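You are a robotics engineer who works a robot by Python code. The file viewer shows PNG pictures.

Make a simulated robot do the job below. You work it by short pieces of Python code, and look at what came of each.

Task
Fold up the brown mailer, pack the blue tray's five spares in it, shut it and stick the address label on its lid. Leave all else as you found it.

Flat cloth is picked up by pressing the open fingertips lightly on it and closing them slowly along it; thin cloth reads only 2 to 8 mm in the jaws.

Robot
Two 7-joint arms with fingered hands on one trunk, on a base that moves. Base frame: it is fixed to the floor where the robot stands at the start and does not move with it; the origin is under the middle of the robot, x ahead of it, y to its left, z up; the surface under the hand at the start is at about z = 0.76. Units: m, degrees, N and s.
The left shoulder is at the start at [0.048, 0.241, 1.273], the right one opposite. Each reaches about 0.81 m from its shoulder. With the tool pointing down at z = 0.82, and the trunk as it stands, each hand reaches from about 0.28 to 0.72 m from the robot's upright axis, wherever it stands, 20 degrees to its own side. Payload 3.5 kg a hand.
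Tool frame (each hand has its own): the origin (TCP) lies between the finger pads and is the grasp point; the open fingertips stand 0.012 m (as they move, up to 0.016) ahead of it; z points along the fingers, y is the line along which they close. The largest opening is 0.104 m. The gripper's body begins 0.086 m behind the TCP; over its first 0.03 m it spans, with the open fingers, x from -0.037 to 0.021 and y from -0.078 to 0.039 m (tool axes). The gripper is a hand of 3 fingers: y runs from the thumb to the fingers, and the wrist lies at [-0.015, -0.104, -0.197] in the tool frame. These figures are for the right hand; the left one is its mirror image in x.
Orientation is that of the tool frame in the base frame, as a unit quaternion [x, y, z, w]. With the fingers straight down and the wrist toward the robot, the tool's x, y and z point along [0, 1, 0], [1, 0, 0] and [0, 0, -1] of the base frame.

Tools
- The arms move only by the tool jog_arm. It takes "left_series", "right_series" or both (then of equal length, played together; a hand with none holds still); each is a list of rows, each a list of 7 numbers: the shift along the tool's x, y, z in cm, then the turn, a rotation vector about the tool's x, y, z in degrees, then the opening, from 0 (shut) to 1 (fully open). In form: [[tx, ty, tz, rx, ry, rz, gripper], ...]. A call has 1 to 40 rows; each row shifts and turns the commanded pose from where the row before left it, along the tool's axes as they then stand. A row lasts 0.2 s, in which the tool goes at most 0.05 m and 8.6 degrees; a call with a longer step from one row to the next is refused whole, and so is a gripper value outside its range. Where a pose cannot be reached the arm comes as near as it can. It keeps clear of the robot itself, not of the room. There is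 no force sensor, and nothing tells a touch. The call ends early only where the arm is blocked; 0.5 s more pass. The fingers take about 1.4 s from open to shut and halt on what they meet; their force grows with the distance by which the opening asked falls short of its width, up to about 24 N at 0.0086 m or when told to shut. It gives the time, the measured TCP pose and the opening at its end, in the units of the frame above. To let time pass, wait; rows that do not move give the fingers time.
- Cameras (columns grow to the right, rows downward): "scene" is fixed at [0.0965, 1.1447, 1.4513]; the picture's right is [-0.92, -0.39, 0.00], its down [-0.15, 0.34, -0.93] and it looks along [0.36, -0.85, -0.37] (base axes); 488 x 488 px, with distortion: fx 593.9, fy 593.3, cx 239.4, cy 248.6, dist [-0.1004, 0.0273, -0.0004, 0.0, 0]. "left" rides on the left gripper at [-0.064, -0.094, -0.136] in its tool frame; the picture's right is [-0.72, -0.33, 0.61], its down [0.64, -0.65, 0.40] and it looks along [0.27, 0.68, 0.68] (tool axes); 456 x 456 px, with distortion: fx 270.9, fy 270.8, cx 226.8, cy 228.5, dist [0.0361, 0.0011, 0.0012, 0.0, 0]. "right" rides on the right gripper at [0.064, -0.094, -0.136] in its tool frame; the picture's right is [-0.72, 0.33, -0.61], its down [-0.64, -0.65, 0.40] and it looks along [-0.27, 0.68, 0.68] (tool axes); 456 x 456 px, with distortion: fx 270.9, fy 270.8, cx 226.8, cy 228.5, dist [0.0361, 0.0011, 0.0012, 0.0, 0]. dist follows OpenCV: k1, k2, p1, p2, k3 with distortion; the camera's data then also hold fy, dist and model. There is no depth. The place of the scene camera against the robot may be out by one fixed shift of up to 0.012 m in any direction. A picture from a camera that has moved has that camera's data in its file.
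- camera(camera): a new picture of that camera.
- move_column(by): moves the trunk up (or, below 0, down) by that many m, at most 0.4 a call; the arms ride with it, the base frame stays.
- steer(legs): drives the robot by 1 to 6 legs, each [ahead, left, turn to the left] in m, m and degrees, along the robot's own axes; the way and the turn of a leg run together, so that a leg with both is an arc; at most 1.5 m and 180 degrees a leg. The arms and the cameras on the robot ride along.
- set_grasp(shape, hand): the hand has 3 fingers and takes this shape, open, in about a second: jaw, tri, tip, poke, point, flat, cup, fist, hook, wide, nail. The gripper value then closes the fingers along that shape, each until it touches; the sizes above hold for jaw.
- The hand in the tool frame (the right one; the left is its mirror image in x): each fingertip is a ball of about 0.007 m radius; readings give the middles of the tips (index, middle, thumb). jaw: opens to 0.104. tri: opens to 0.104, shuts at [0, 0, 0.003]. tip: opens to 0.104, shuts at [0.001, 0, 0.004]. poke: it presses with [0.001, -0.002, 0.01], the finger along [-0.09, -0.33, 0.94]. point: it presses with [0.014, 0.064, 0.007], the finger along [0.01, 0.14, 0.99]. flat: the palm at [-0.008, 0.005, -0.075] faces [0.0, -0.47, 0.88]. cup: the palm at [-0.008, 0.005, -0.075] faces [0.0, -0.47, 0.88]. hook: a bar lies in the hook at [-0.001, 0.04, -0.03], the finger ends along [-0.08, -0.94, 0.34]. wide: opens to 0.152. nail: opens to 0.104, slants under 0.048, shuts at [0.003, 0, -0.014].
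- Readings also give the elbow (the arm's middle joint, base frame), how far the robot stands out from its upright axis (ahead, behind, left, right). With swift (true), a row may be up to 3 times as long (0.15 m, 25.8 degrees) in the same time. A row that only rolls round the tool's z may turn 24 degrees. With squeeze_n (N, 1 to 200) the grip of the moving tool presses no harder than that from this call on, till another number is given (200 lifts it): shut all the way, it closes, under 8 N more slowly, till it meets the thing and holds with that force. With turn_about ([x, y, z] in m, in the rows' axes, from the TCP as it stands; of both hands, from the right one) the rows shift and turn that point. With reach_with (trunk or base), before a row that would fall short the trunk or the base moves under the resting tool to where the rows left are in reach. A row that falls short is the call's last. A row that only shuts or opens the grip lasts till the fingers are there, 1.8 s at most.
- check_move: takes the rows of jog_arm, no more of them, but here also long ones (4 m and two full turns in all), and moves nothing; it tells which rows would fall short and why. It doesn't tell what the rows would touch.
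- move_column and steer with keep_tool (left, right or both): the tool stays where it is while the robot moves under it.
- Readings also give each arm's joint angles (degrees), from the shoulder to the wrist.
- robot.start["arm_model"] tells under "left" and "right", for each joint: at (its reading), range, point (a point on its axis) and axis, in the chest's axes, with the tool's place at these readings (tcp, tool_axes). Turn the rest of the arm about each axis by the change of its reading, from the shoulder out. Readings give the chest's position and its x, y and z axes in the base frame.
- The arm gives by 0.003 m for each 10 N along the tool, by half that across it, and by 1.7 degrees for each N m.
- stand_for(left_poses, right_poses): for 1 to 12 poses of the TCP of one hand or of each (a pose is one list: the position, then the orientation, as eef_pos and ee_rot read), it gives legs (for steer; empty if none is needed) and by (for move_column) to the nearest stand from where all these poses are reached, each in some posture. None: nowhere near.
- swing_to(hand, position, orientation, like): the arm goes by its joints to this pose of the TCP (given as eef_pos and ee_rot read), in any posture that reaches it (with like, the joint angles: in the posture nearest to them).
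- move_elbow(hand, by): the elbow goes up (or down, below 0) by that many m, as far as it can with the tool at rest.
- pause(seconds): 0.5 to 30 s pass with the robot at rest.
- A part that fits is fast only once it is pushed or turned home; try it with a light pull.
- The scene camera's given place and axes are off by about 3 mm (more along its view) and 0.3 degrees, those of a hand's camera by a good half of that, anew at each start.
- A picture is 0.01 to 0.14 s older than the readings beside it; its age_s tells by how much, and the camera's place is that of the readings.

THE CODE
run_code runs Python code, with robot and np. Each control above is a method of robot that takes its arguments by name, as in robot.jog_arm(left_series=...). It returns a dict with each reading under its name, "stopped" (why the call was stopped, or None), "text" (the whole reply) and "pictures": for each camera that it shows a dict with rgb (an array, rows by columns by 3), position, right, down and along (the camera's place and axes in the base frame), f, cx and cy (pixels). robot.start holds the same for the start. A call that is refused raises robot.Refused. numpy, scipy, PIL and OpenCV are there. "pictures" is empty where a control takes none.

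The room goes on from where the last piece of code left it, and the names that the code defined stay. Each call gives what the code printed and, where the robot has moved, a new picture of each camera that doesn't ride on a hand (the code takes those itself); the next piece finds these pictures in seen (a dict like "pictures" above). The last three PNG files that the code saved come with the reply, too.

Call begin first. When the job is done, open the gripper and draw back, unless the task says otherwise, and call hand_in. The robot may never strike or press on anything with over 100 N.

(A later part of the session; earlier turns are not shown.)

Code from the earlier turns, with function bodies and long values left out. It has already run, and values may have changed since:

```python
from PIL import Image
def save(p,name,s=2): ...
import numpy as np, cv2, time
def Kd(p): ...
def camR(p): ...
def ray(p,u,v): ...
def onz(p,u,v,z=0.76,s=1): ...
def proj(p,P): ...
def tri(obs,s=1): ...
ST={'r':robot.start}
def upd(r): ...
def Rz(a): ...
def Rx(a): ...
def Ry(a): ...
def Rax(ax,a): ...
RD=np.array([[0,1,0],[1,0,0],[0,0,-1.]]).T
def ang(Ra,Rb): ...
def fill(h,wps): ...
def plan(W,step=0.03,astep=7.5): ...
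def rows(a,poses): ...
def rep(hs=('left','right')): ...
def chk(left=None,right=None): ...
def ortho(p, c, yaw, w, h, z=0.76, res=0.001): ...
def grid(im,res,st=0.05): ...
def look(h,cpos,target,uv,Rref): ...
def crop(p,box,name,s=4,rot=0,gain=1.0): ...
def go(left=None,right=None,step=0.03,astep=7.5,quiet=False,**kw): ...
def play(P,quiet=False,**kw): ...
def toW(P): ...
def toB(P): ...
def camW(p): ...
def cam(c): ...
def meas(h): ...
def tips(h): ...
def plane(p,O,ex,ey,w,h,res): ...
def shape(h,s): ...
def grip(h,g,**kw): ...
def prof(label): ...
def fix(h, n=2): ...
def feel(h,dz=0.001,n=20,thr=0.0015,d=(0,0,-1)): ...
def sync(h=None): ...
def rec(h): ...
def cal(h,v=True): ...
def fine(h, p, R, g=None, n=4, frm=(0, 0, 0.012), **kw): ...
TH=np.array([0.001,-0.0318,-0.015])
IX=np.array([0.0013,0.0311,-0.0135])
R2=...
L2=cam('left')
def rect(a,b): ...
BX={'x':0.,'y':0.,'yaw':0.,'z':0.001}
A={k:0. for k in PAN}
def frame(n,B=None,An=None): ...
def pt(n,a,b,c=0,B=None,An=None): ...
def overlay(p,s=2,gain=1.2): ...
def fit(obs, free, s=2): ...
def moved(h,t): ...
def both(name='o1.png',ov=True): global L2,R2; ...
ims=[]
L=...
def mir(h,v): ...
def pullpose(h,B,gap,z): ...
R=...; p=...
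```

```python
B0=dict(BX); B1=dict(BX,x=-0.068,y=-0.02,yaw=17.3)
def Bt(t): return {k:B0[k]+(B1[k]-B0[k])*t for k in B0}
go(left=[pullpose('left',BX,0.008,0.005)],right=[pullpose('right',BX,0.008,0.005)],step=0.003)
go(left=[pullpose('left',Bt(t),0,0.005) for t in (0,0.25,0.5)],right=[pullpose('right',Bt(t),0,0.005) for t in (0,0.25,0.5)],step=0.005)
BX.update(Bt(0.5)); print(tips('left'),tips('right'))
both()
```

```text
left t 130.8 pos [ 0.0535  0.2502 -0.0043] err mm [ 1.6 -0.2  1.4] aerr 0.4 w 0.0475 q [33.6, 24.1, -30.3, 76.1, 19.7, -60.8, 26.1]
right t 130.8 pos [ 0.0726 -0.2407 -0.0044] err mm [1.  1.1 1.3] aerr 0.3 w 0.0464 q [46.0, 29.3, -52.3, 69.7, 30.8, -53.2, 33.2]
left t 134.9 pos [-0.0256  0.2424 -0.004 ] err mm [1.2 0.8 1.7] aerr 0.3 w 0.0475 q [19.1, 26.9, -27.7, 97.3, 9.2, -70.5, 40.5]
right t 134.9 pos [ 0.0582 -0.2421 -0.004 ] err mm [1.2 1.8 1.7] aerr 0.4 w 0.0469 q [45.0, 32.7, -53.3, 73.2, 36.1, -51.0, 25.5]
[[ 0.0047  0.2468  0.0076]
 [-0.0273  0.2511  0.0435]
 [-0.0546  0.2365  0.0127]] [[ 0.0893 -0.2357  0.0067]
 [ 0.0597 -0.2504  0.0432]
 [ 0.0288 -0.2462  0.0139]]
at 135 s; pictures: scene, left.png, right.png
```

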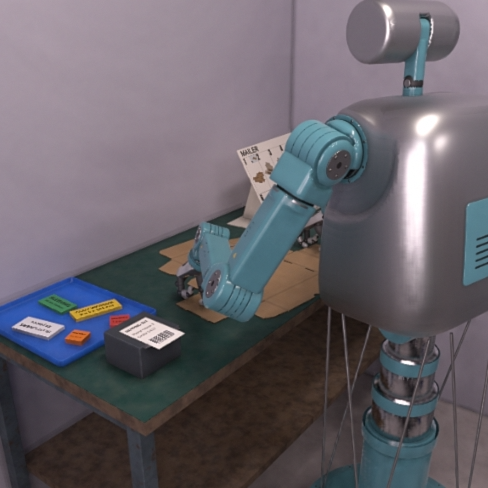

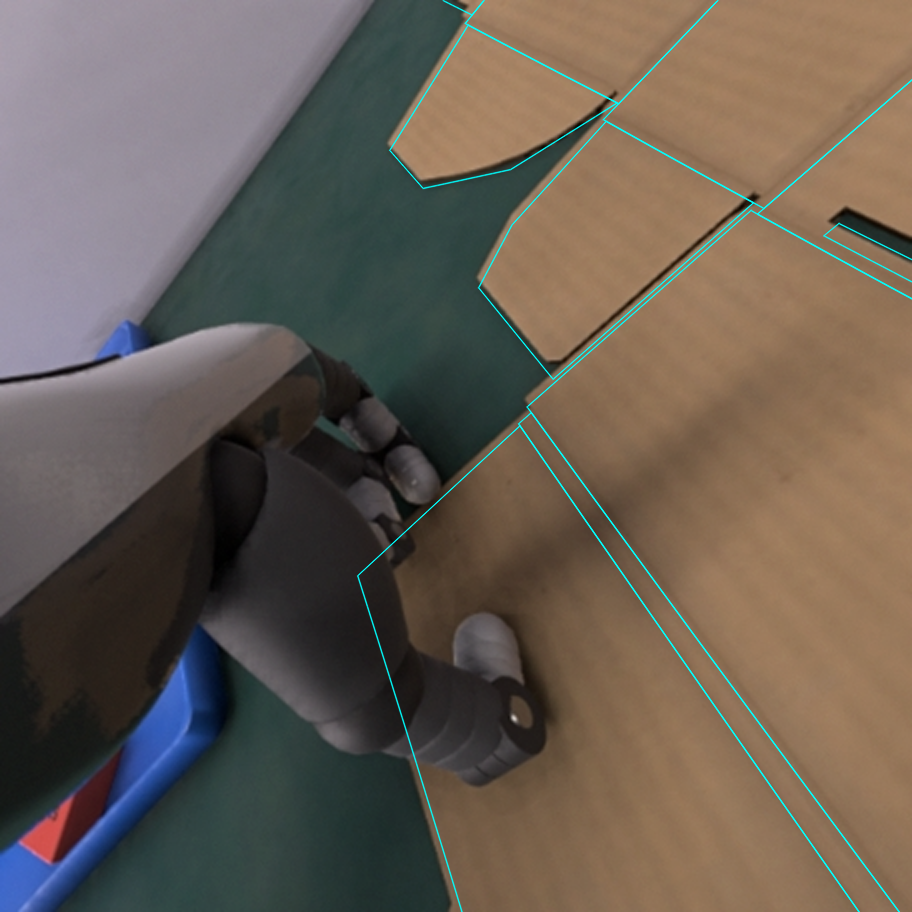

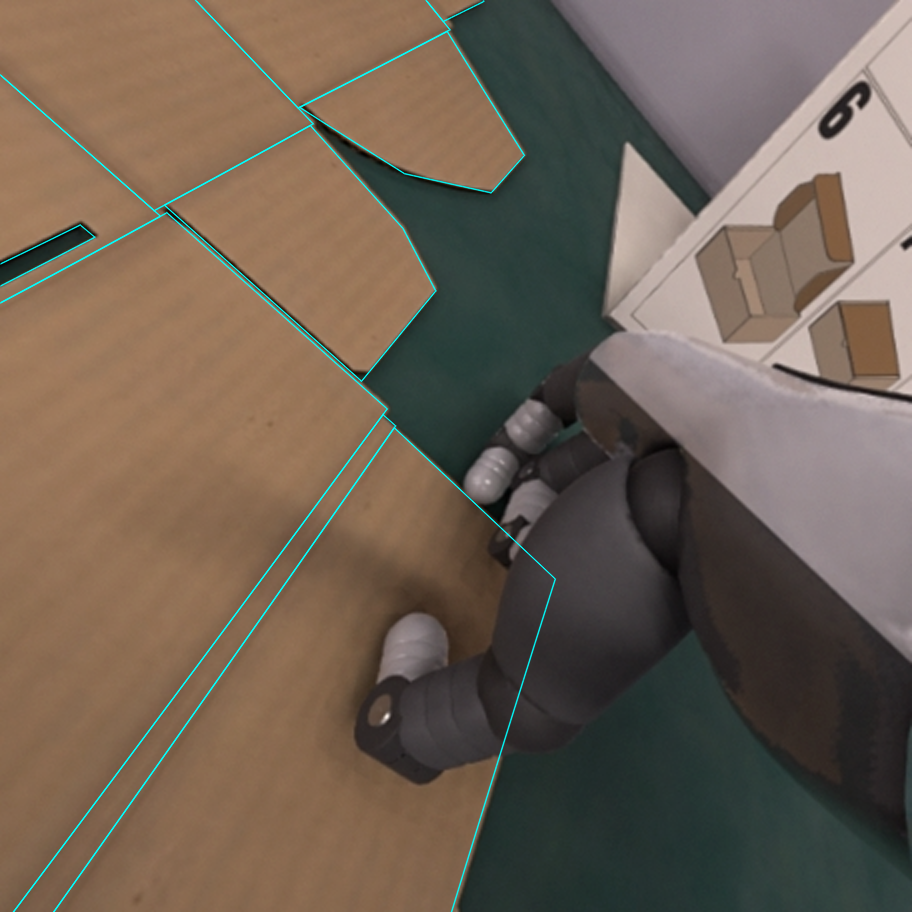

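```python
go(left=[pullpose('left',Bt(t),0,0.005) for t in (0.75,1)],right=[pullpose('right',Bt(t),0,0.005) for t in (0.75,1)],step=0.005)
BX.update(Bt(1))
go(left=[pullpose('left',BX,0.006,0.006),pullpose('left',BX,0.006,0.16)],right=[pullpose('right',BX,0.006,0.006),pullpose('right',BX,0.006,0.16)],step=0.02)
print(ST['r']['left_elbow'],ST['r']['right_elbow'],ST['r']['robot x, y, heading'])
print('box in base',toB([BX['x'],BX['y'],0]))
both()
```

```text
left t 138.6 pos [-0.0972  0.2276 -0.0035] err mm [ 0.3 -1.2  2.2] aerr 0.4 w 0.0475 q [7.1, 27.2, -27.5, 112.2, -0.7, -78.5, 52.2]
right t 138.6 pos [ 0.0518 -0.2412 -0.0039] err mm [2.8 0.4 1.8] aerr 0.4 w 0.0461 q [46.0, 35.0, -55.9, 73.9, 43.0, -48.0, 17.2]
left t 141.0 pos [-0.0912  0.2295  0.1484] err mm [ 0.5 -1.1 -0.9] aerr 0.5 w 0.0482 q [20.4, 27.7, -21.6, 130.8, 10.3, -108.2, 47.2]
right t 141.0 pos [ 0.0596 -0.2374  0.1494] err mm [4.9 2.4 0.1] aerr 0.3 w 0.0467 q [56.3, 41.3, -50.4, 91.9, 49.7, -69.8, 21.5]
[0.5028, 0.2289, 0.964] [0.1825, -0.5041, 1.0786] [0.1823, -0.0115, -31.3]
box in base [ 0.556  -0.2553  0.76  ]
at 141 s; pictures: scene, left.png, right.png
```

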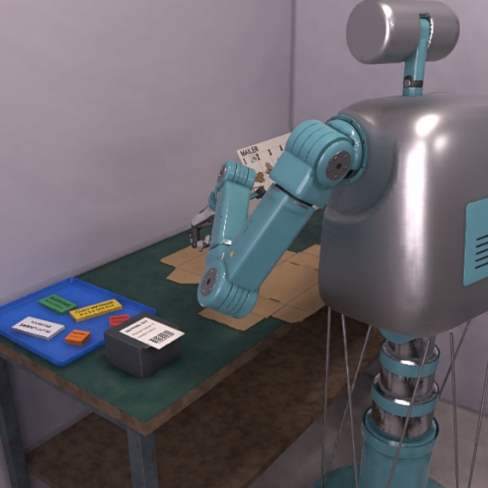

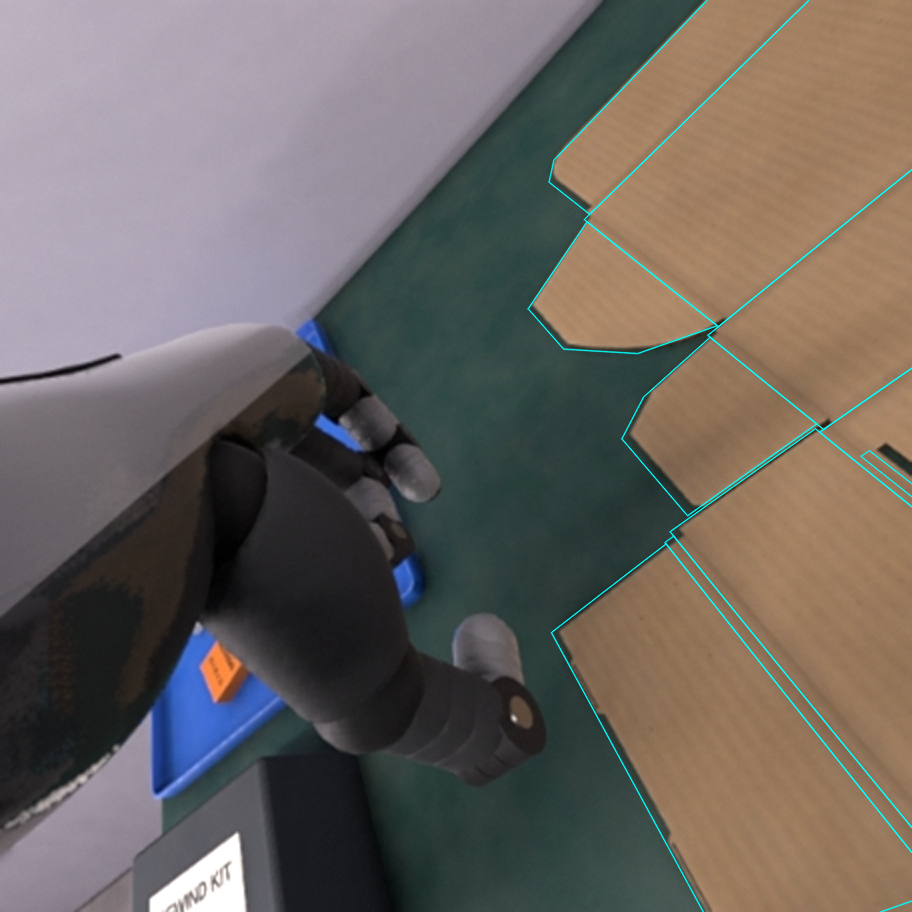

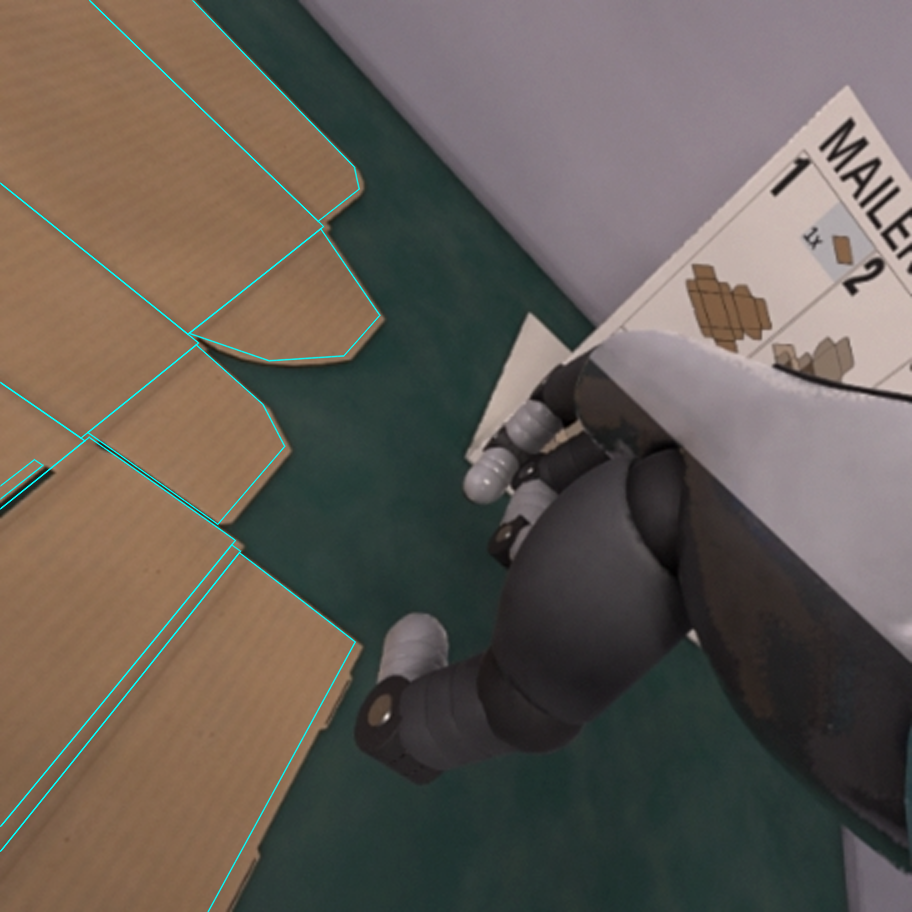

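```python
go(left=[([-0.1,0.2,0.18],RD)],right=[([-0.1,-0.2,0.18],RD)],quiet=True)
tgt=np.array([0.080,-0.140]);x,y,hd=ST['r']['robot x, y, heading']
d=Rz(14.0)[:2,:2]@(tgt-[x,y])
r=upd(robot.steer(legs=[[0,0,-14.0-hd],[float(d[0]),float(d[1]),0]])); print(r['robot x, y, heading'],r['stopped'])
WO=np.array([0.555,-0.259,0.76]); WR=Rz(-14.0); BX.update(x=0,y=0,yaw=0); sync()
go(left=[([-0.06,0.17,0.18],Rz(-25)@RD)],right=[([-0.06,-0.17,0.18],Rz(25)@RD)])
both()
```

```text
[0.0838, -0.1426, -13.7] None
left t 146.7 pos [-0.0585  0.1701  0.1814] err mm [1.5 0.1 1.4] aerr 0.1 w 0.0482 q [26.8, 32.0, -24.4, 131.3, 33.7, -93.2, 19.7]
right t 146.7 pos [-0.0577 -0.1696  0.1809] err mm [2.3 0.4 0.9] aerr 0.4 w 0.0467 q [46.5, 53.1, -50.9, 131.6, 42.8, -76.1, 40.3]
at 147 s; pictures: scene, left.png, right.png
```

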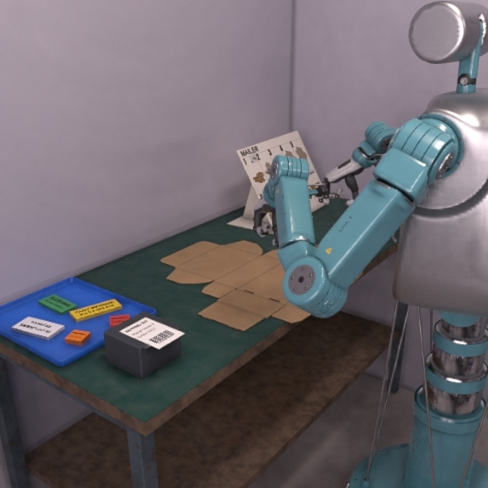

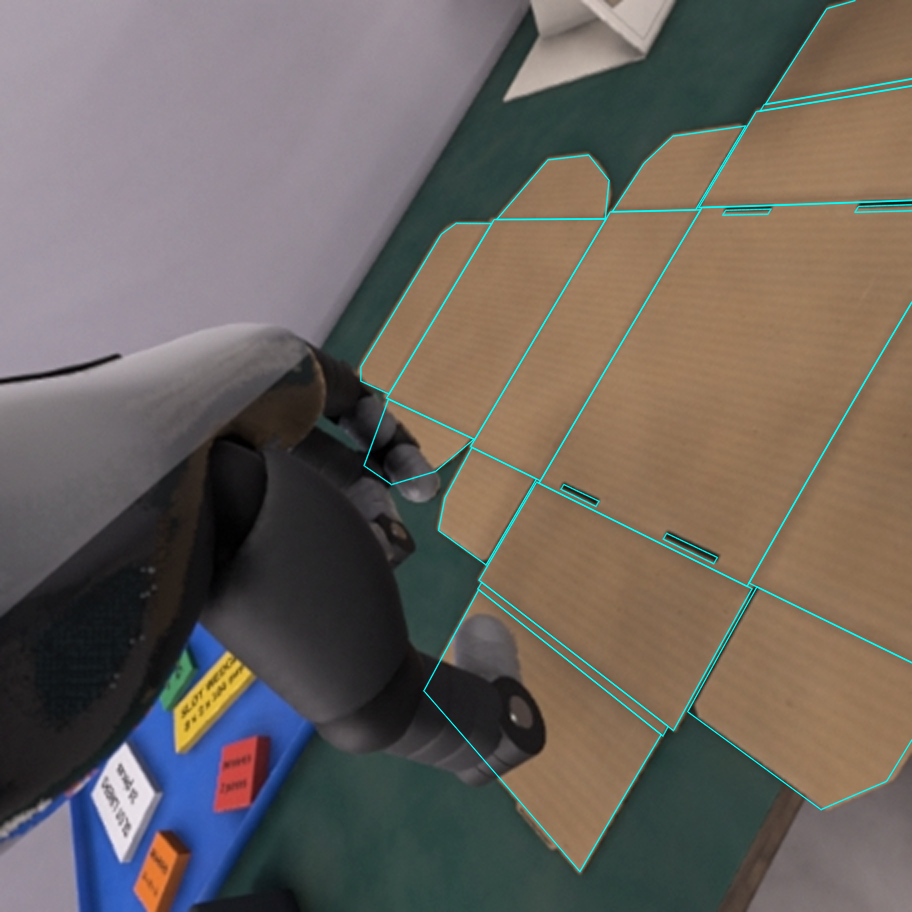

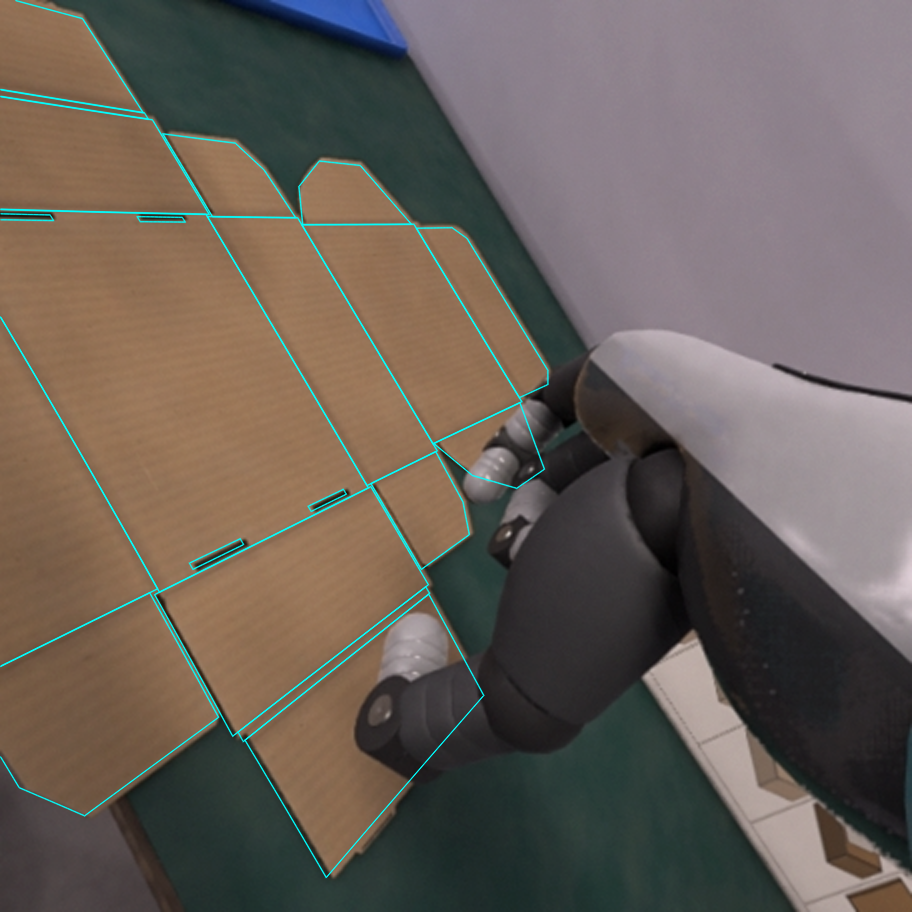

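```python
print(onz(L2,720,908,0,2),onz(L2,785,792,0,2),onz(R2,120,800,0,2),onz(R2,183,908,0,2))
shape('left','jaw')
RL=Rz(-70)@RD
go(left=[([0.04,0.065,0.05],RL,0.5)],right=[([-0.12,-0.12,0.12],Rz(15)@RD)])
fine('left',[0.04,0.065,0.02],RL)
go(left=[([0.04,0.065,0.010],)],step=0.004)
def arc(n,r,along,th,off=0.0085):
    An=dict(A);An[n]=th
    return pt(n,r,along,-off*1000,An=An)
Rf=Rz(15)@Ry(-27)@RD
def tp(h,P,R,tip): return (np.array(P)-R@mir(h,tip),R)
w=[tp('right',[-0.178,-0.06,0.04],Rf,TH),tp('right',[-0.178,-0.06,-0.012],Rf,TH),tp('right',[-0.141,-0.06,-0.012],Rf,TH)]
w2=[tp('right',arc('front',66,60,t),Rf,TH) for t in range(0,131,10)]
chk(right=w+w2)
```

```text
[-0.1255  0.2506  0.    ] [-0.127   0.1933  0.    ] [-0.1272 -0.1941  0.    ] [-0.125  -0.2482  0.    ]
left t 149.6 pos [0.0413 0.064  0.05  ] err mm [ 1.3 -1.   0. ] aerr 0.3 w 0.0549 q [45.1, 14.9, -41.1, 72.8, 58.5, -66.9, -41.9]
right t 149.6 pos [-0.1217 -0.12    0.1202] err mm [-1.7 -0.   0.2] aerr 0.4 w 0.0467 q [34.6, 42.8, -60.8, 138.1, 15.3, -87.4, 58.0]
cal left 4 [ 1.1  0.8 -0.8] 0.37
left t 155.9 pos [0.0394 0.0641 0.0151] err mm [-0.6 -0.9  5.1] aerr 0.4 w 0.0519 q [43.5, 13.4, -41.7, 67.4, 58.0, -62.3, -46.0]
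every row is in reach
right fingertips at the last pose, as now bent (base frame): [[0.557, -0.307, 0.845], [0.512, -0.317, 0.859], [0.502, -0.308, 0.818]]
at 156 s; pictures: scene
```

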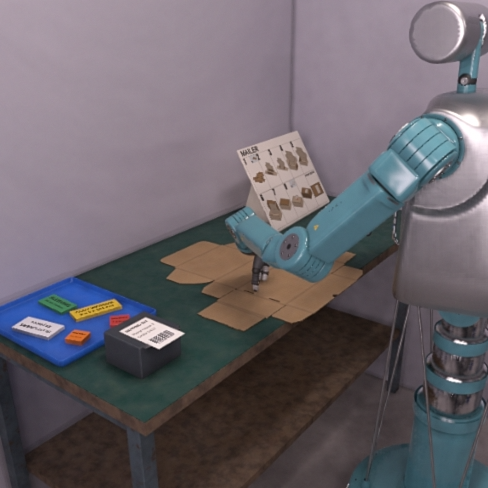

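```python
go(right=[w[0]]); fine('right',*tp('right',[-0.178,-0.06,0.0],Rf,TH),frm=(0,0,0.02))
go(right=w[1:]+w2[:5],step=0.008)
print(tips('right'))
A['front']=40
both()
```

```text
right t 157.4 pos [-0.1466 -0.0503  0.0414] err mm [-2.8  1.6  0.3] aerr 0.3 w 0.0467 q [14.8, 34.1, -76.9, 121.3, -46.1, -66.4, 78.1]
cal right 4 [-1.7  0.8  0.2] 0.3
right t 166.3 pos [-0.0982 -0.0543  0.0378] err mm [-0.9 -2.4 -0.2] aerr 0.1 w 0.0467 q [21.0, 33.3, -74.9, 116.2, -39.7, -62.8, 78.7]
[[-0.0786 -0.0481  0.0642]
 [-0.12   -0.0689  0.0779]
 [-0.1319 -0.0622  0.0373]]
at 166 s; pictures: scene, left.png, right.png
```

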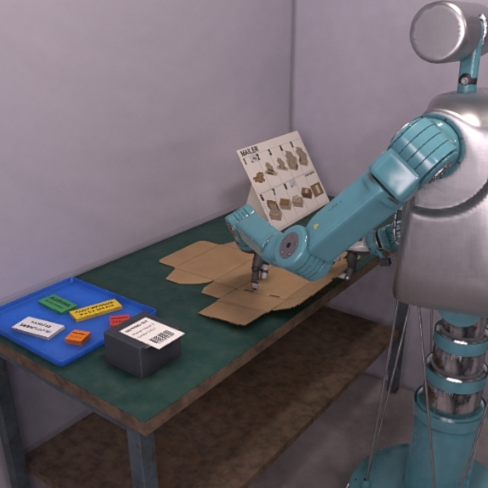

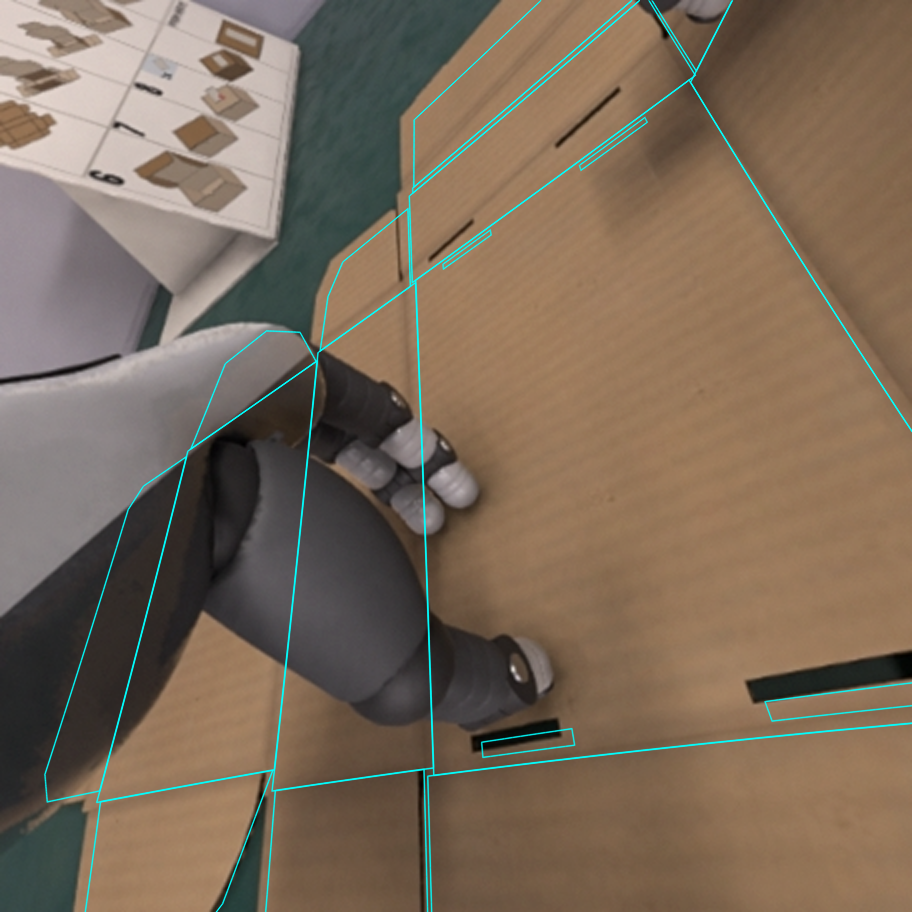

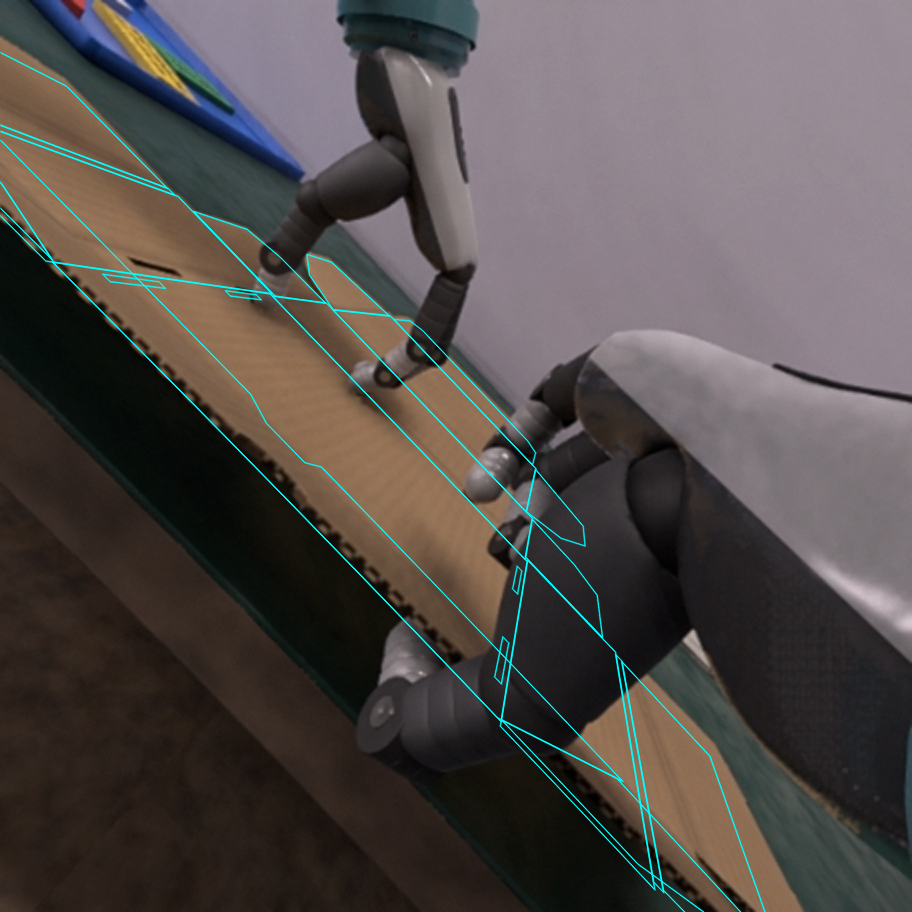

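```python
go(right=w2[:4][::-1]+[w[2]],step=0.008)
A['front']=0
go(left=[([0.04,0.065,0.03],)],quiet=True)
RL=Ry(20)@Rz(-80)@RD
chk(left=[([-0.025,0.06,0.03],RL),([-0.025,0.06,0.01],RL)])
go(left=[([-0.025,0.06,0.03],RL)])
fine('left',[-0.025,0.06,0.022],RL)
print(tips('left'))
go(left=[([-0.025,0.06,0.011],)],step=0.004); print(tips('left'))
both()
```

```text
right t 168.6 pos [-0.1046 -0.0538 -0.0106] err mm [ 2.2 -1.9  0.3] aerr 0.4 w 0.047 q [18.7, 31.1, -76.5, 106.8, -46.7, -58.4, 86.3]
every row is in reach
left fingertips at the last pose, as now bent (base frame): [[0.536, -0.227, 0.766], [0.552, -0.228, 0.761], [0.547, -0.161, 0.77]]
left t 170.5 pos [-0.0262  0.0605  0.0295] err mm [-1.2  0.5 -0.5] aerr 0.3 w 0.0517 q [47.8, 10.7, -42.0, 59.6, 70.5, -81.6, -49.1]
cal left 8 [ 0.4 -0.2  0.1] 0.19
[[-0.0266  0.0256  0.0183]
 [-0.0114  0.0285  0.0112]
 [-0.0319  0.0928  0.0207]]
left t 176.3 pos [-0.0232  0.0567  0.0183] err mm [ 1.8 -3.3  7.3] aerr 0.9 w 0.0516 q [47.7, 9.5, -41.7, 56.2, 70.8, -79.8, -52.1]
[[-0.0248  0.0234  0.0155]
 [-0.0093  0.029   0.0117]
 [-0.0301  0.0906  0.0165]]
at 176 s; pictures: scene, left.png, right.png
```

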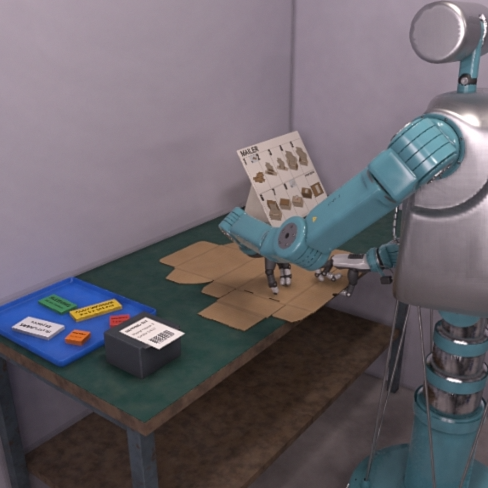

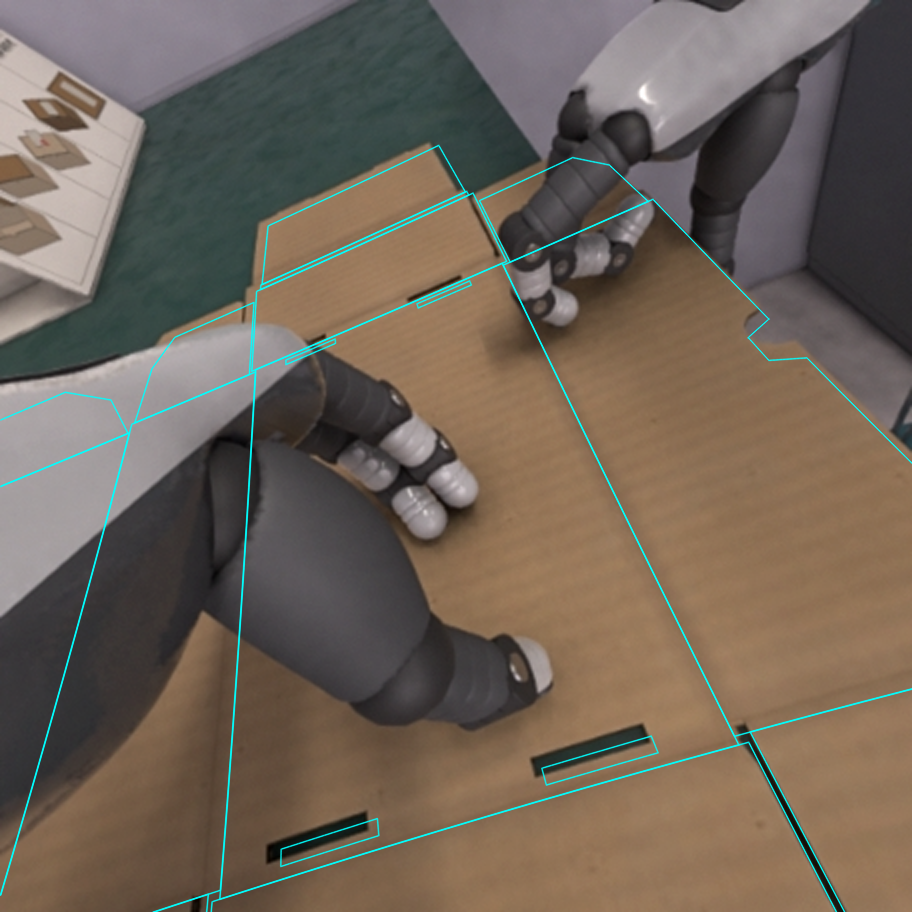

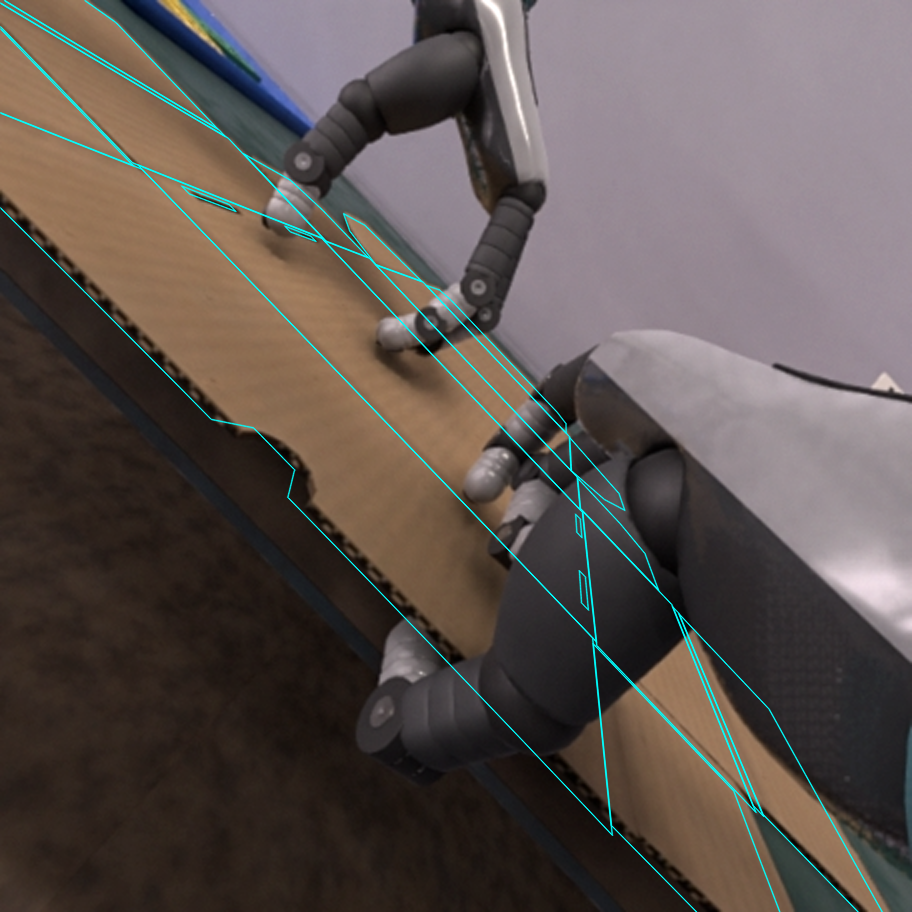

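```python
go(right=w2[:10],step=0.008)
A['front']=90
L3=cam('left');Image.fromarray(overlay(L3)).save('o1.png')
go(right=[tp('right',arc('front',66,60,t),Rf,TH) for t in (80,70,60,50,40,30)],step=0.008)
A['front']=50
both()
```

```text
right t 180.7 pos [-0.0508 -0.053   0.0707] err mm [-1.  -1.1  2.6] aerr 0.4 w 0.0469 q [27.7, 32.5, -71.2, 116.7, -29.3, -62.8, 73.1]
right t 183.5 pos [-0.1041 -0.0539  0.0295] err mm [-1.4 -2.   1.8] aerr 0.2 w 0.0469 q [19.8, 32.8, -74.9, 114.9, -41.4, -62.1, 79.6]
at 184 s; pictures: scene, o1.png, left.png, right.png
```

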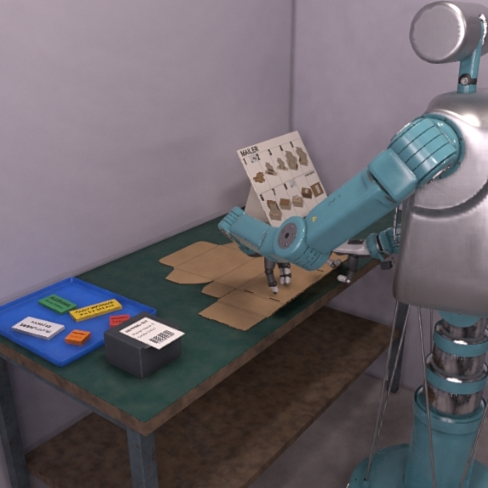

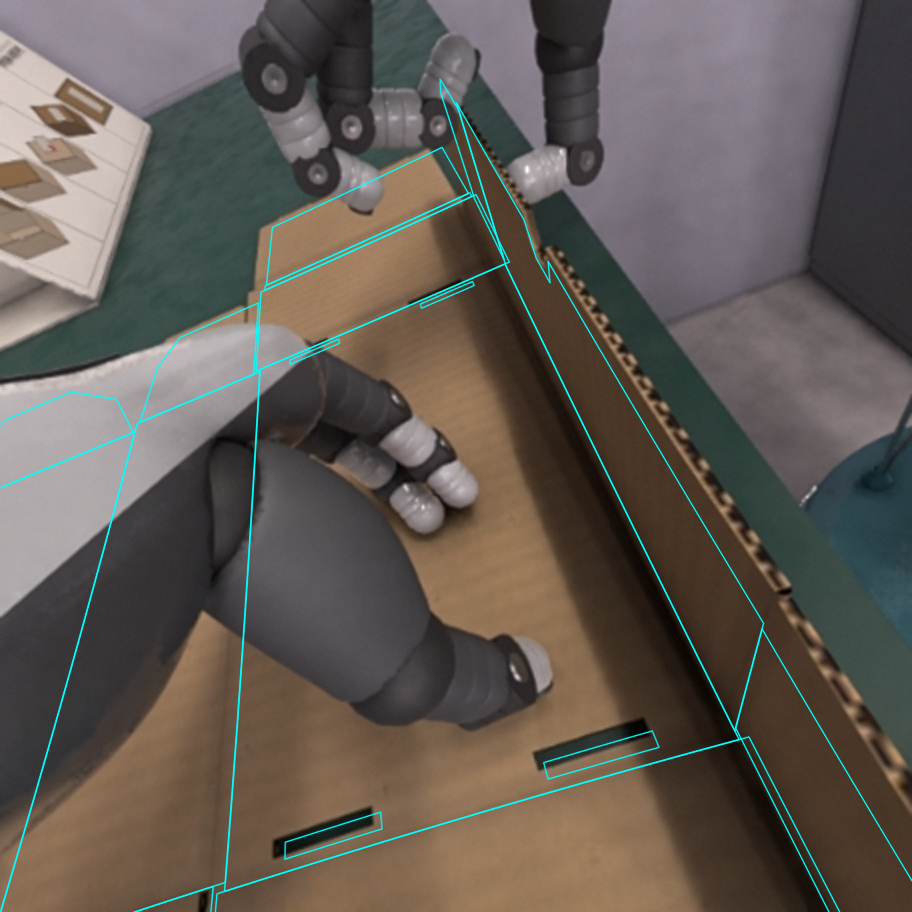

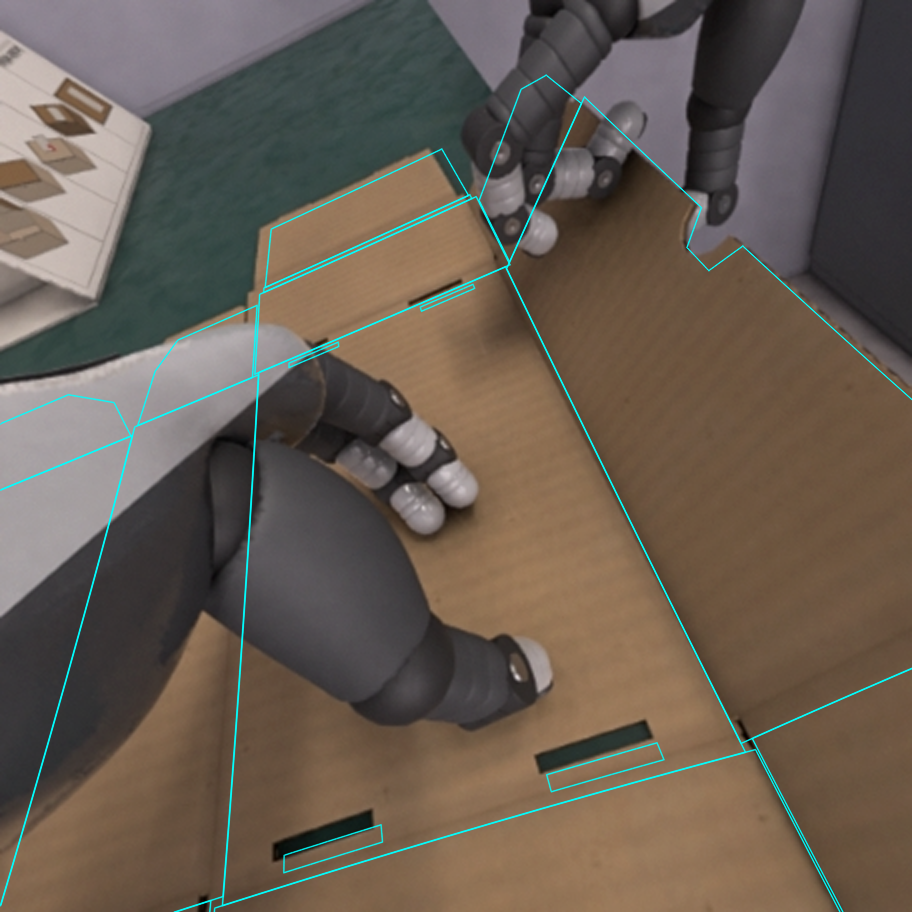

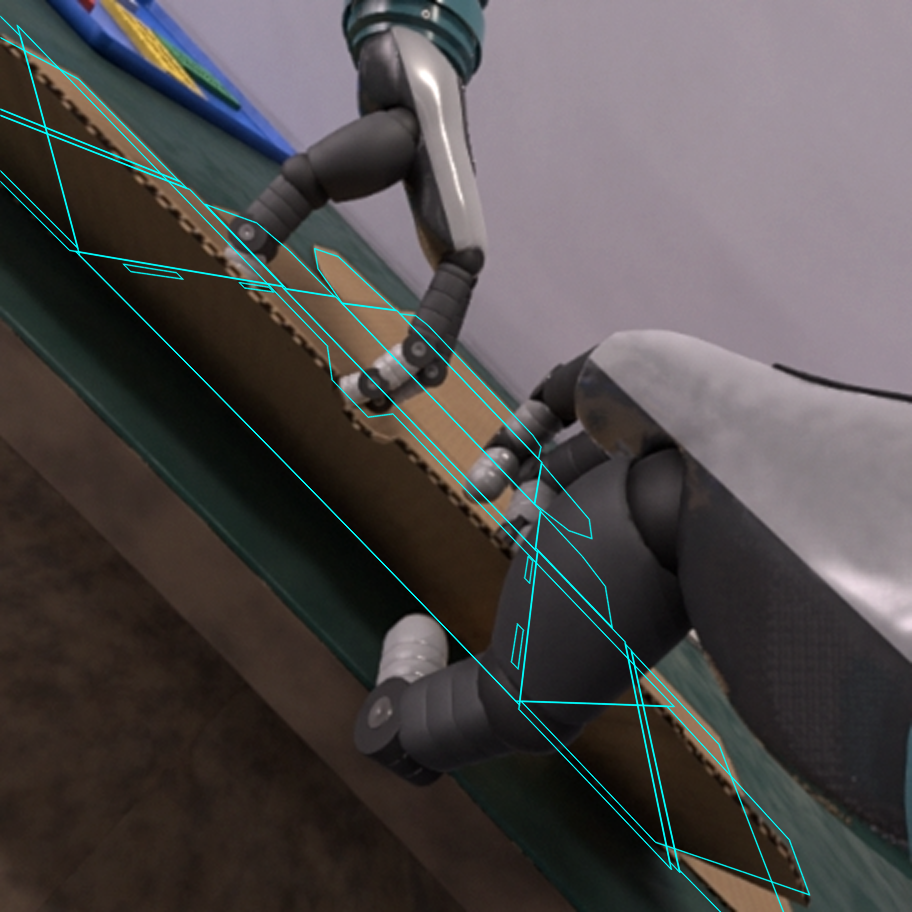

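```python
go(right=[tp('right',[-0.135,-0.06,0.06],Rf,TH),tp('right',[-0.14,-0.06,0.09],Rf,TH)],step=0.008)
A['front']=60
both()
```

```text
right t 185.8 pos [-0.106  -0.0534  0.0925] err mm [-0.2 -1.6  1.4] aerr 0.2 w 0.047 q [22.3, 34.5, -73.4, 127.8, -34.1, -70.8, 70.8]
at 186 s; pictures: scene, left.png, right.png
```

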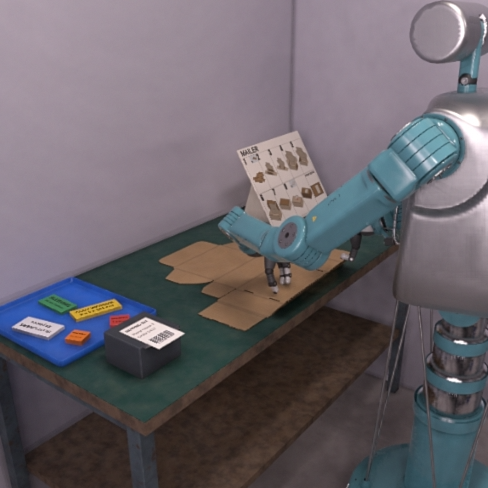

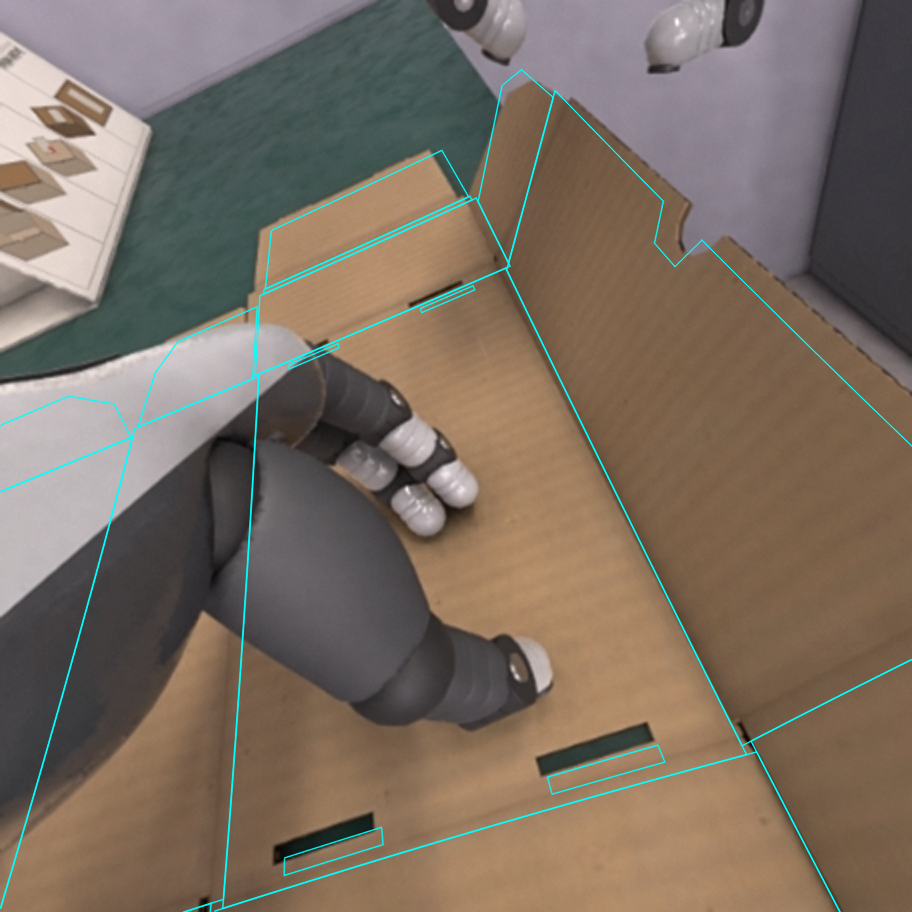

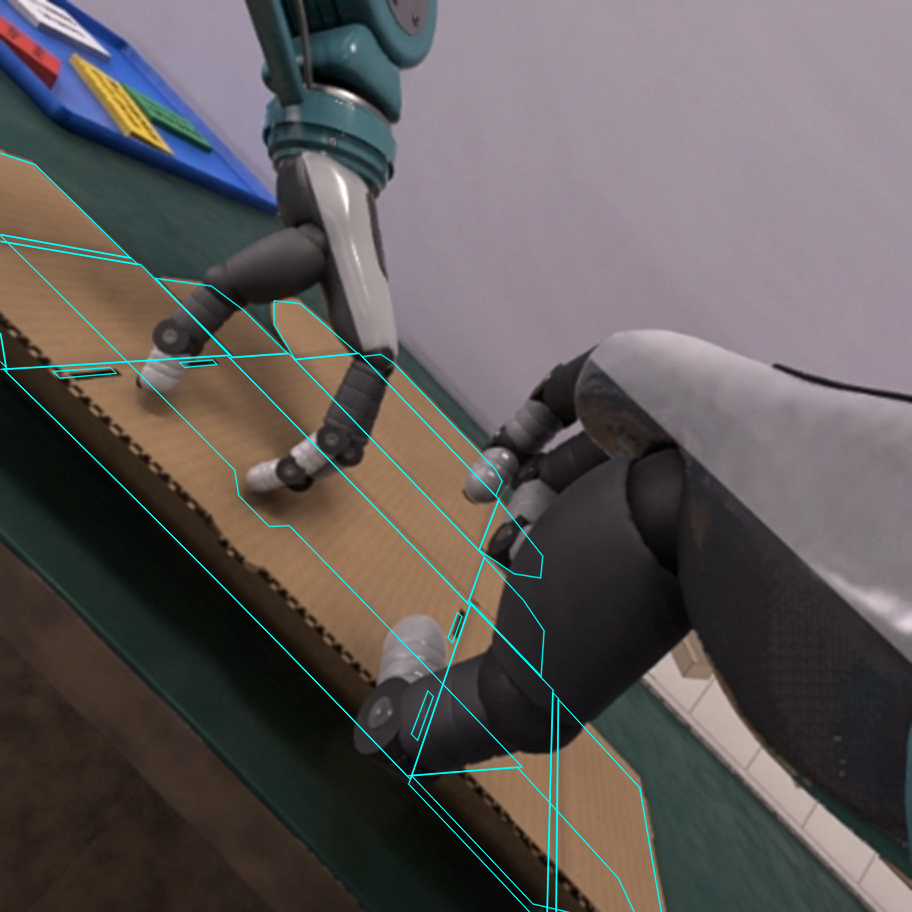

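```python
fit([(L2,539,766,'base',-25,114,1),(L2,651,731,'base',-56,114,1),(L2,275,855,'base',56,114,1),(L2,374,822,'base',25,114,1),(L2,409,304,'base',-25,-114,1),(L2,462,282,'base',-56,-114,1),(L2,690,204,'front',81.5,12,0),(L2,724,237,'front',81.5,-12,0)],['x','y','yaw','front'])
BX.update(x=0.001,y=-0.002,yaw=0)
print(tips('left'))
go(right=[tp('right',[-0.145,-0.06,0.06],Rf,TH),tp('right',arc('front',68,60,42),Rf,TH)]+[tp('right',arc('front',68,60,t),Rf,TH) for t in (50,60,70,80,90,100,110,116,122)],step=0.008)
A['front']=122
L3=cam('left');Image.fromarray(overlay(L3)).save('o1.png')
go(right=[tp('right',arc('front',68,60,t),Rf,TH) for t in (110,100,90,80,70)]+[tp('right',[-0.115,-0.06,0.1],Rf,TH)],step=0.008)
A['front']=80
both()
```

```text
{'x': 0.0028, 'y': -0.0042, 'yaw': 0.9336, 'front': 48.8563} res [ 1.   0.4 -2.5  1.2  4.3 -2.2  1.9 -1.9  1.7  3.3  0.9  2.2 -4.2  1.5
  1.8  4.9]
[[-0.0244  0.023   0.0183]
 [-0.0084  0.0261  0.0123]
 [-0.0297  0.0903  0.019 ]]
right t 191.1 pos [-0.0103 -0.0548  0.0682] err mm [ 1.1 -1.   4. ] aerr 0.3 w 0.0463 q [31.8, 30.9, -69.4, 110.4, -24.6, -58.5, 72.2]
right t 194.5 pos [-0.0814 -0.0518  0.1012] err mm [-0.6  0.   0.1] aerr 0.4 w 0.0471 q [26.4, 33.7, -72.0, 126.1, -29.2, -70.3, 69.6]
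at 195 s; pictures: scene, o1.png, left.png, right.png
```

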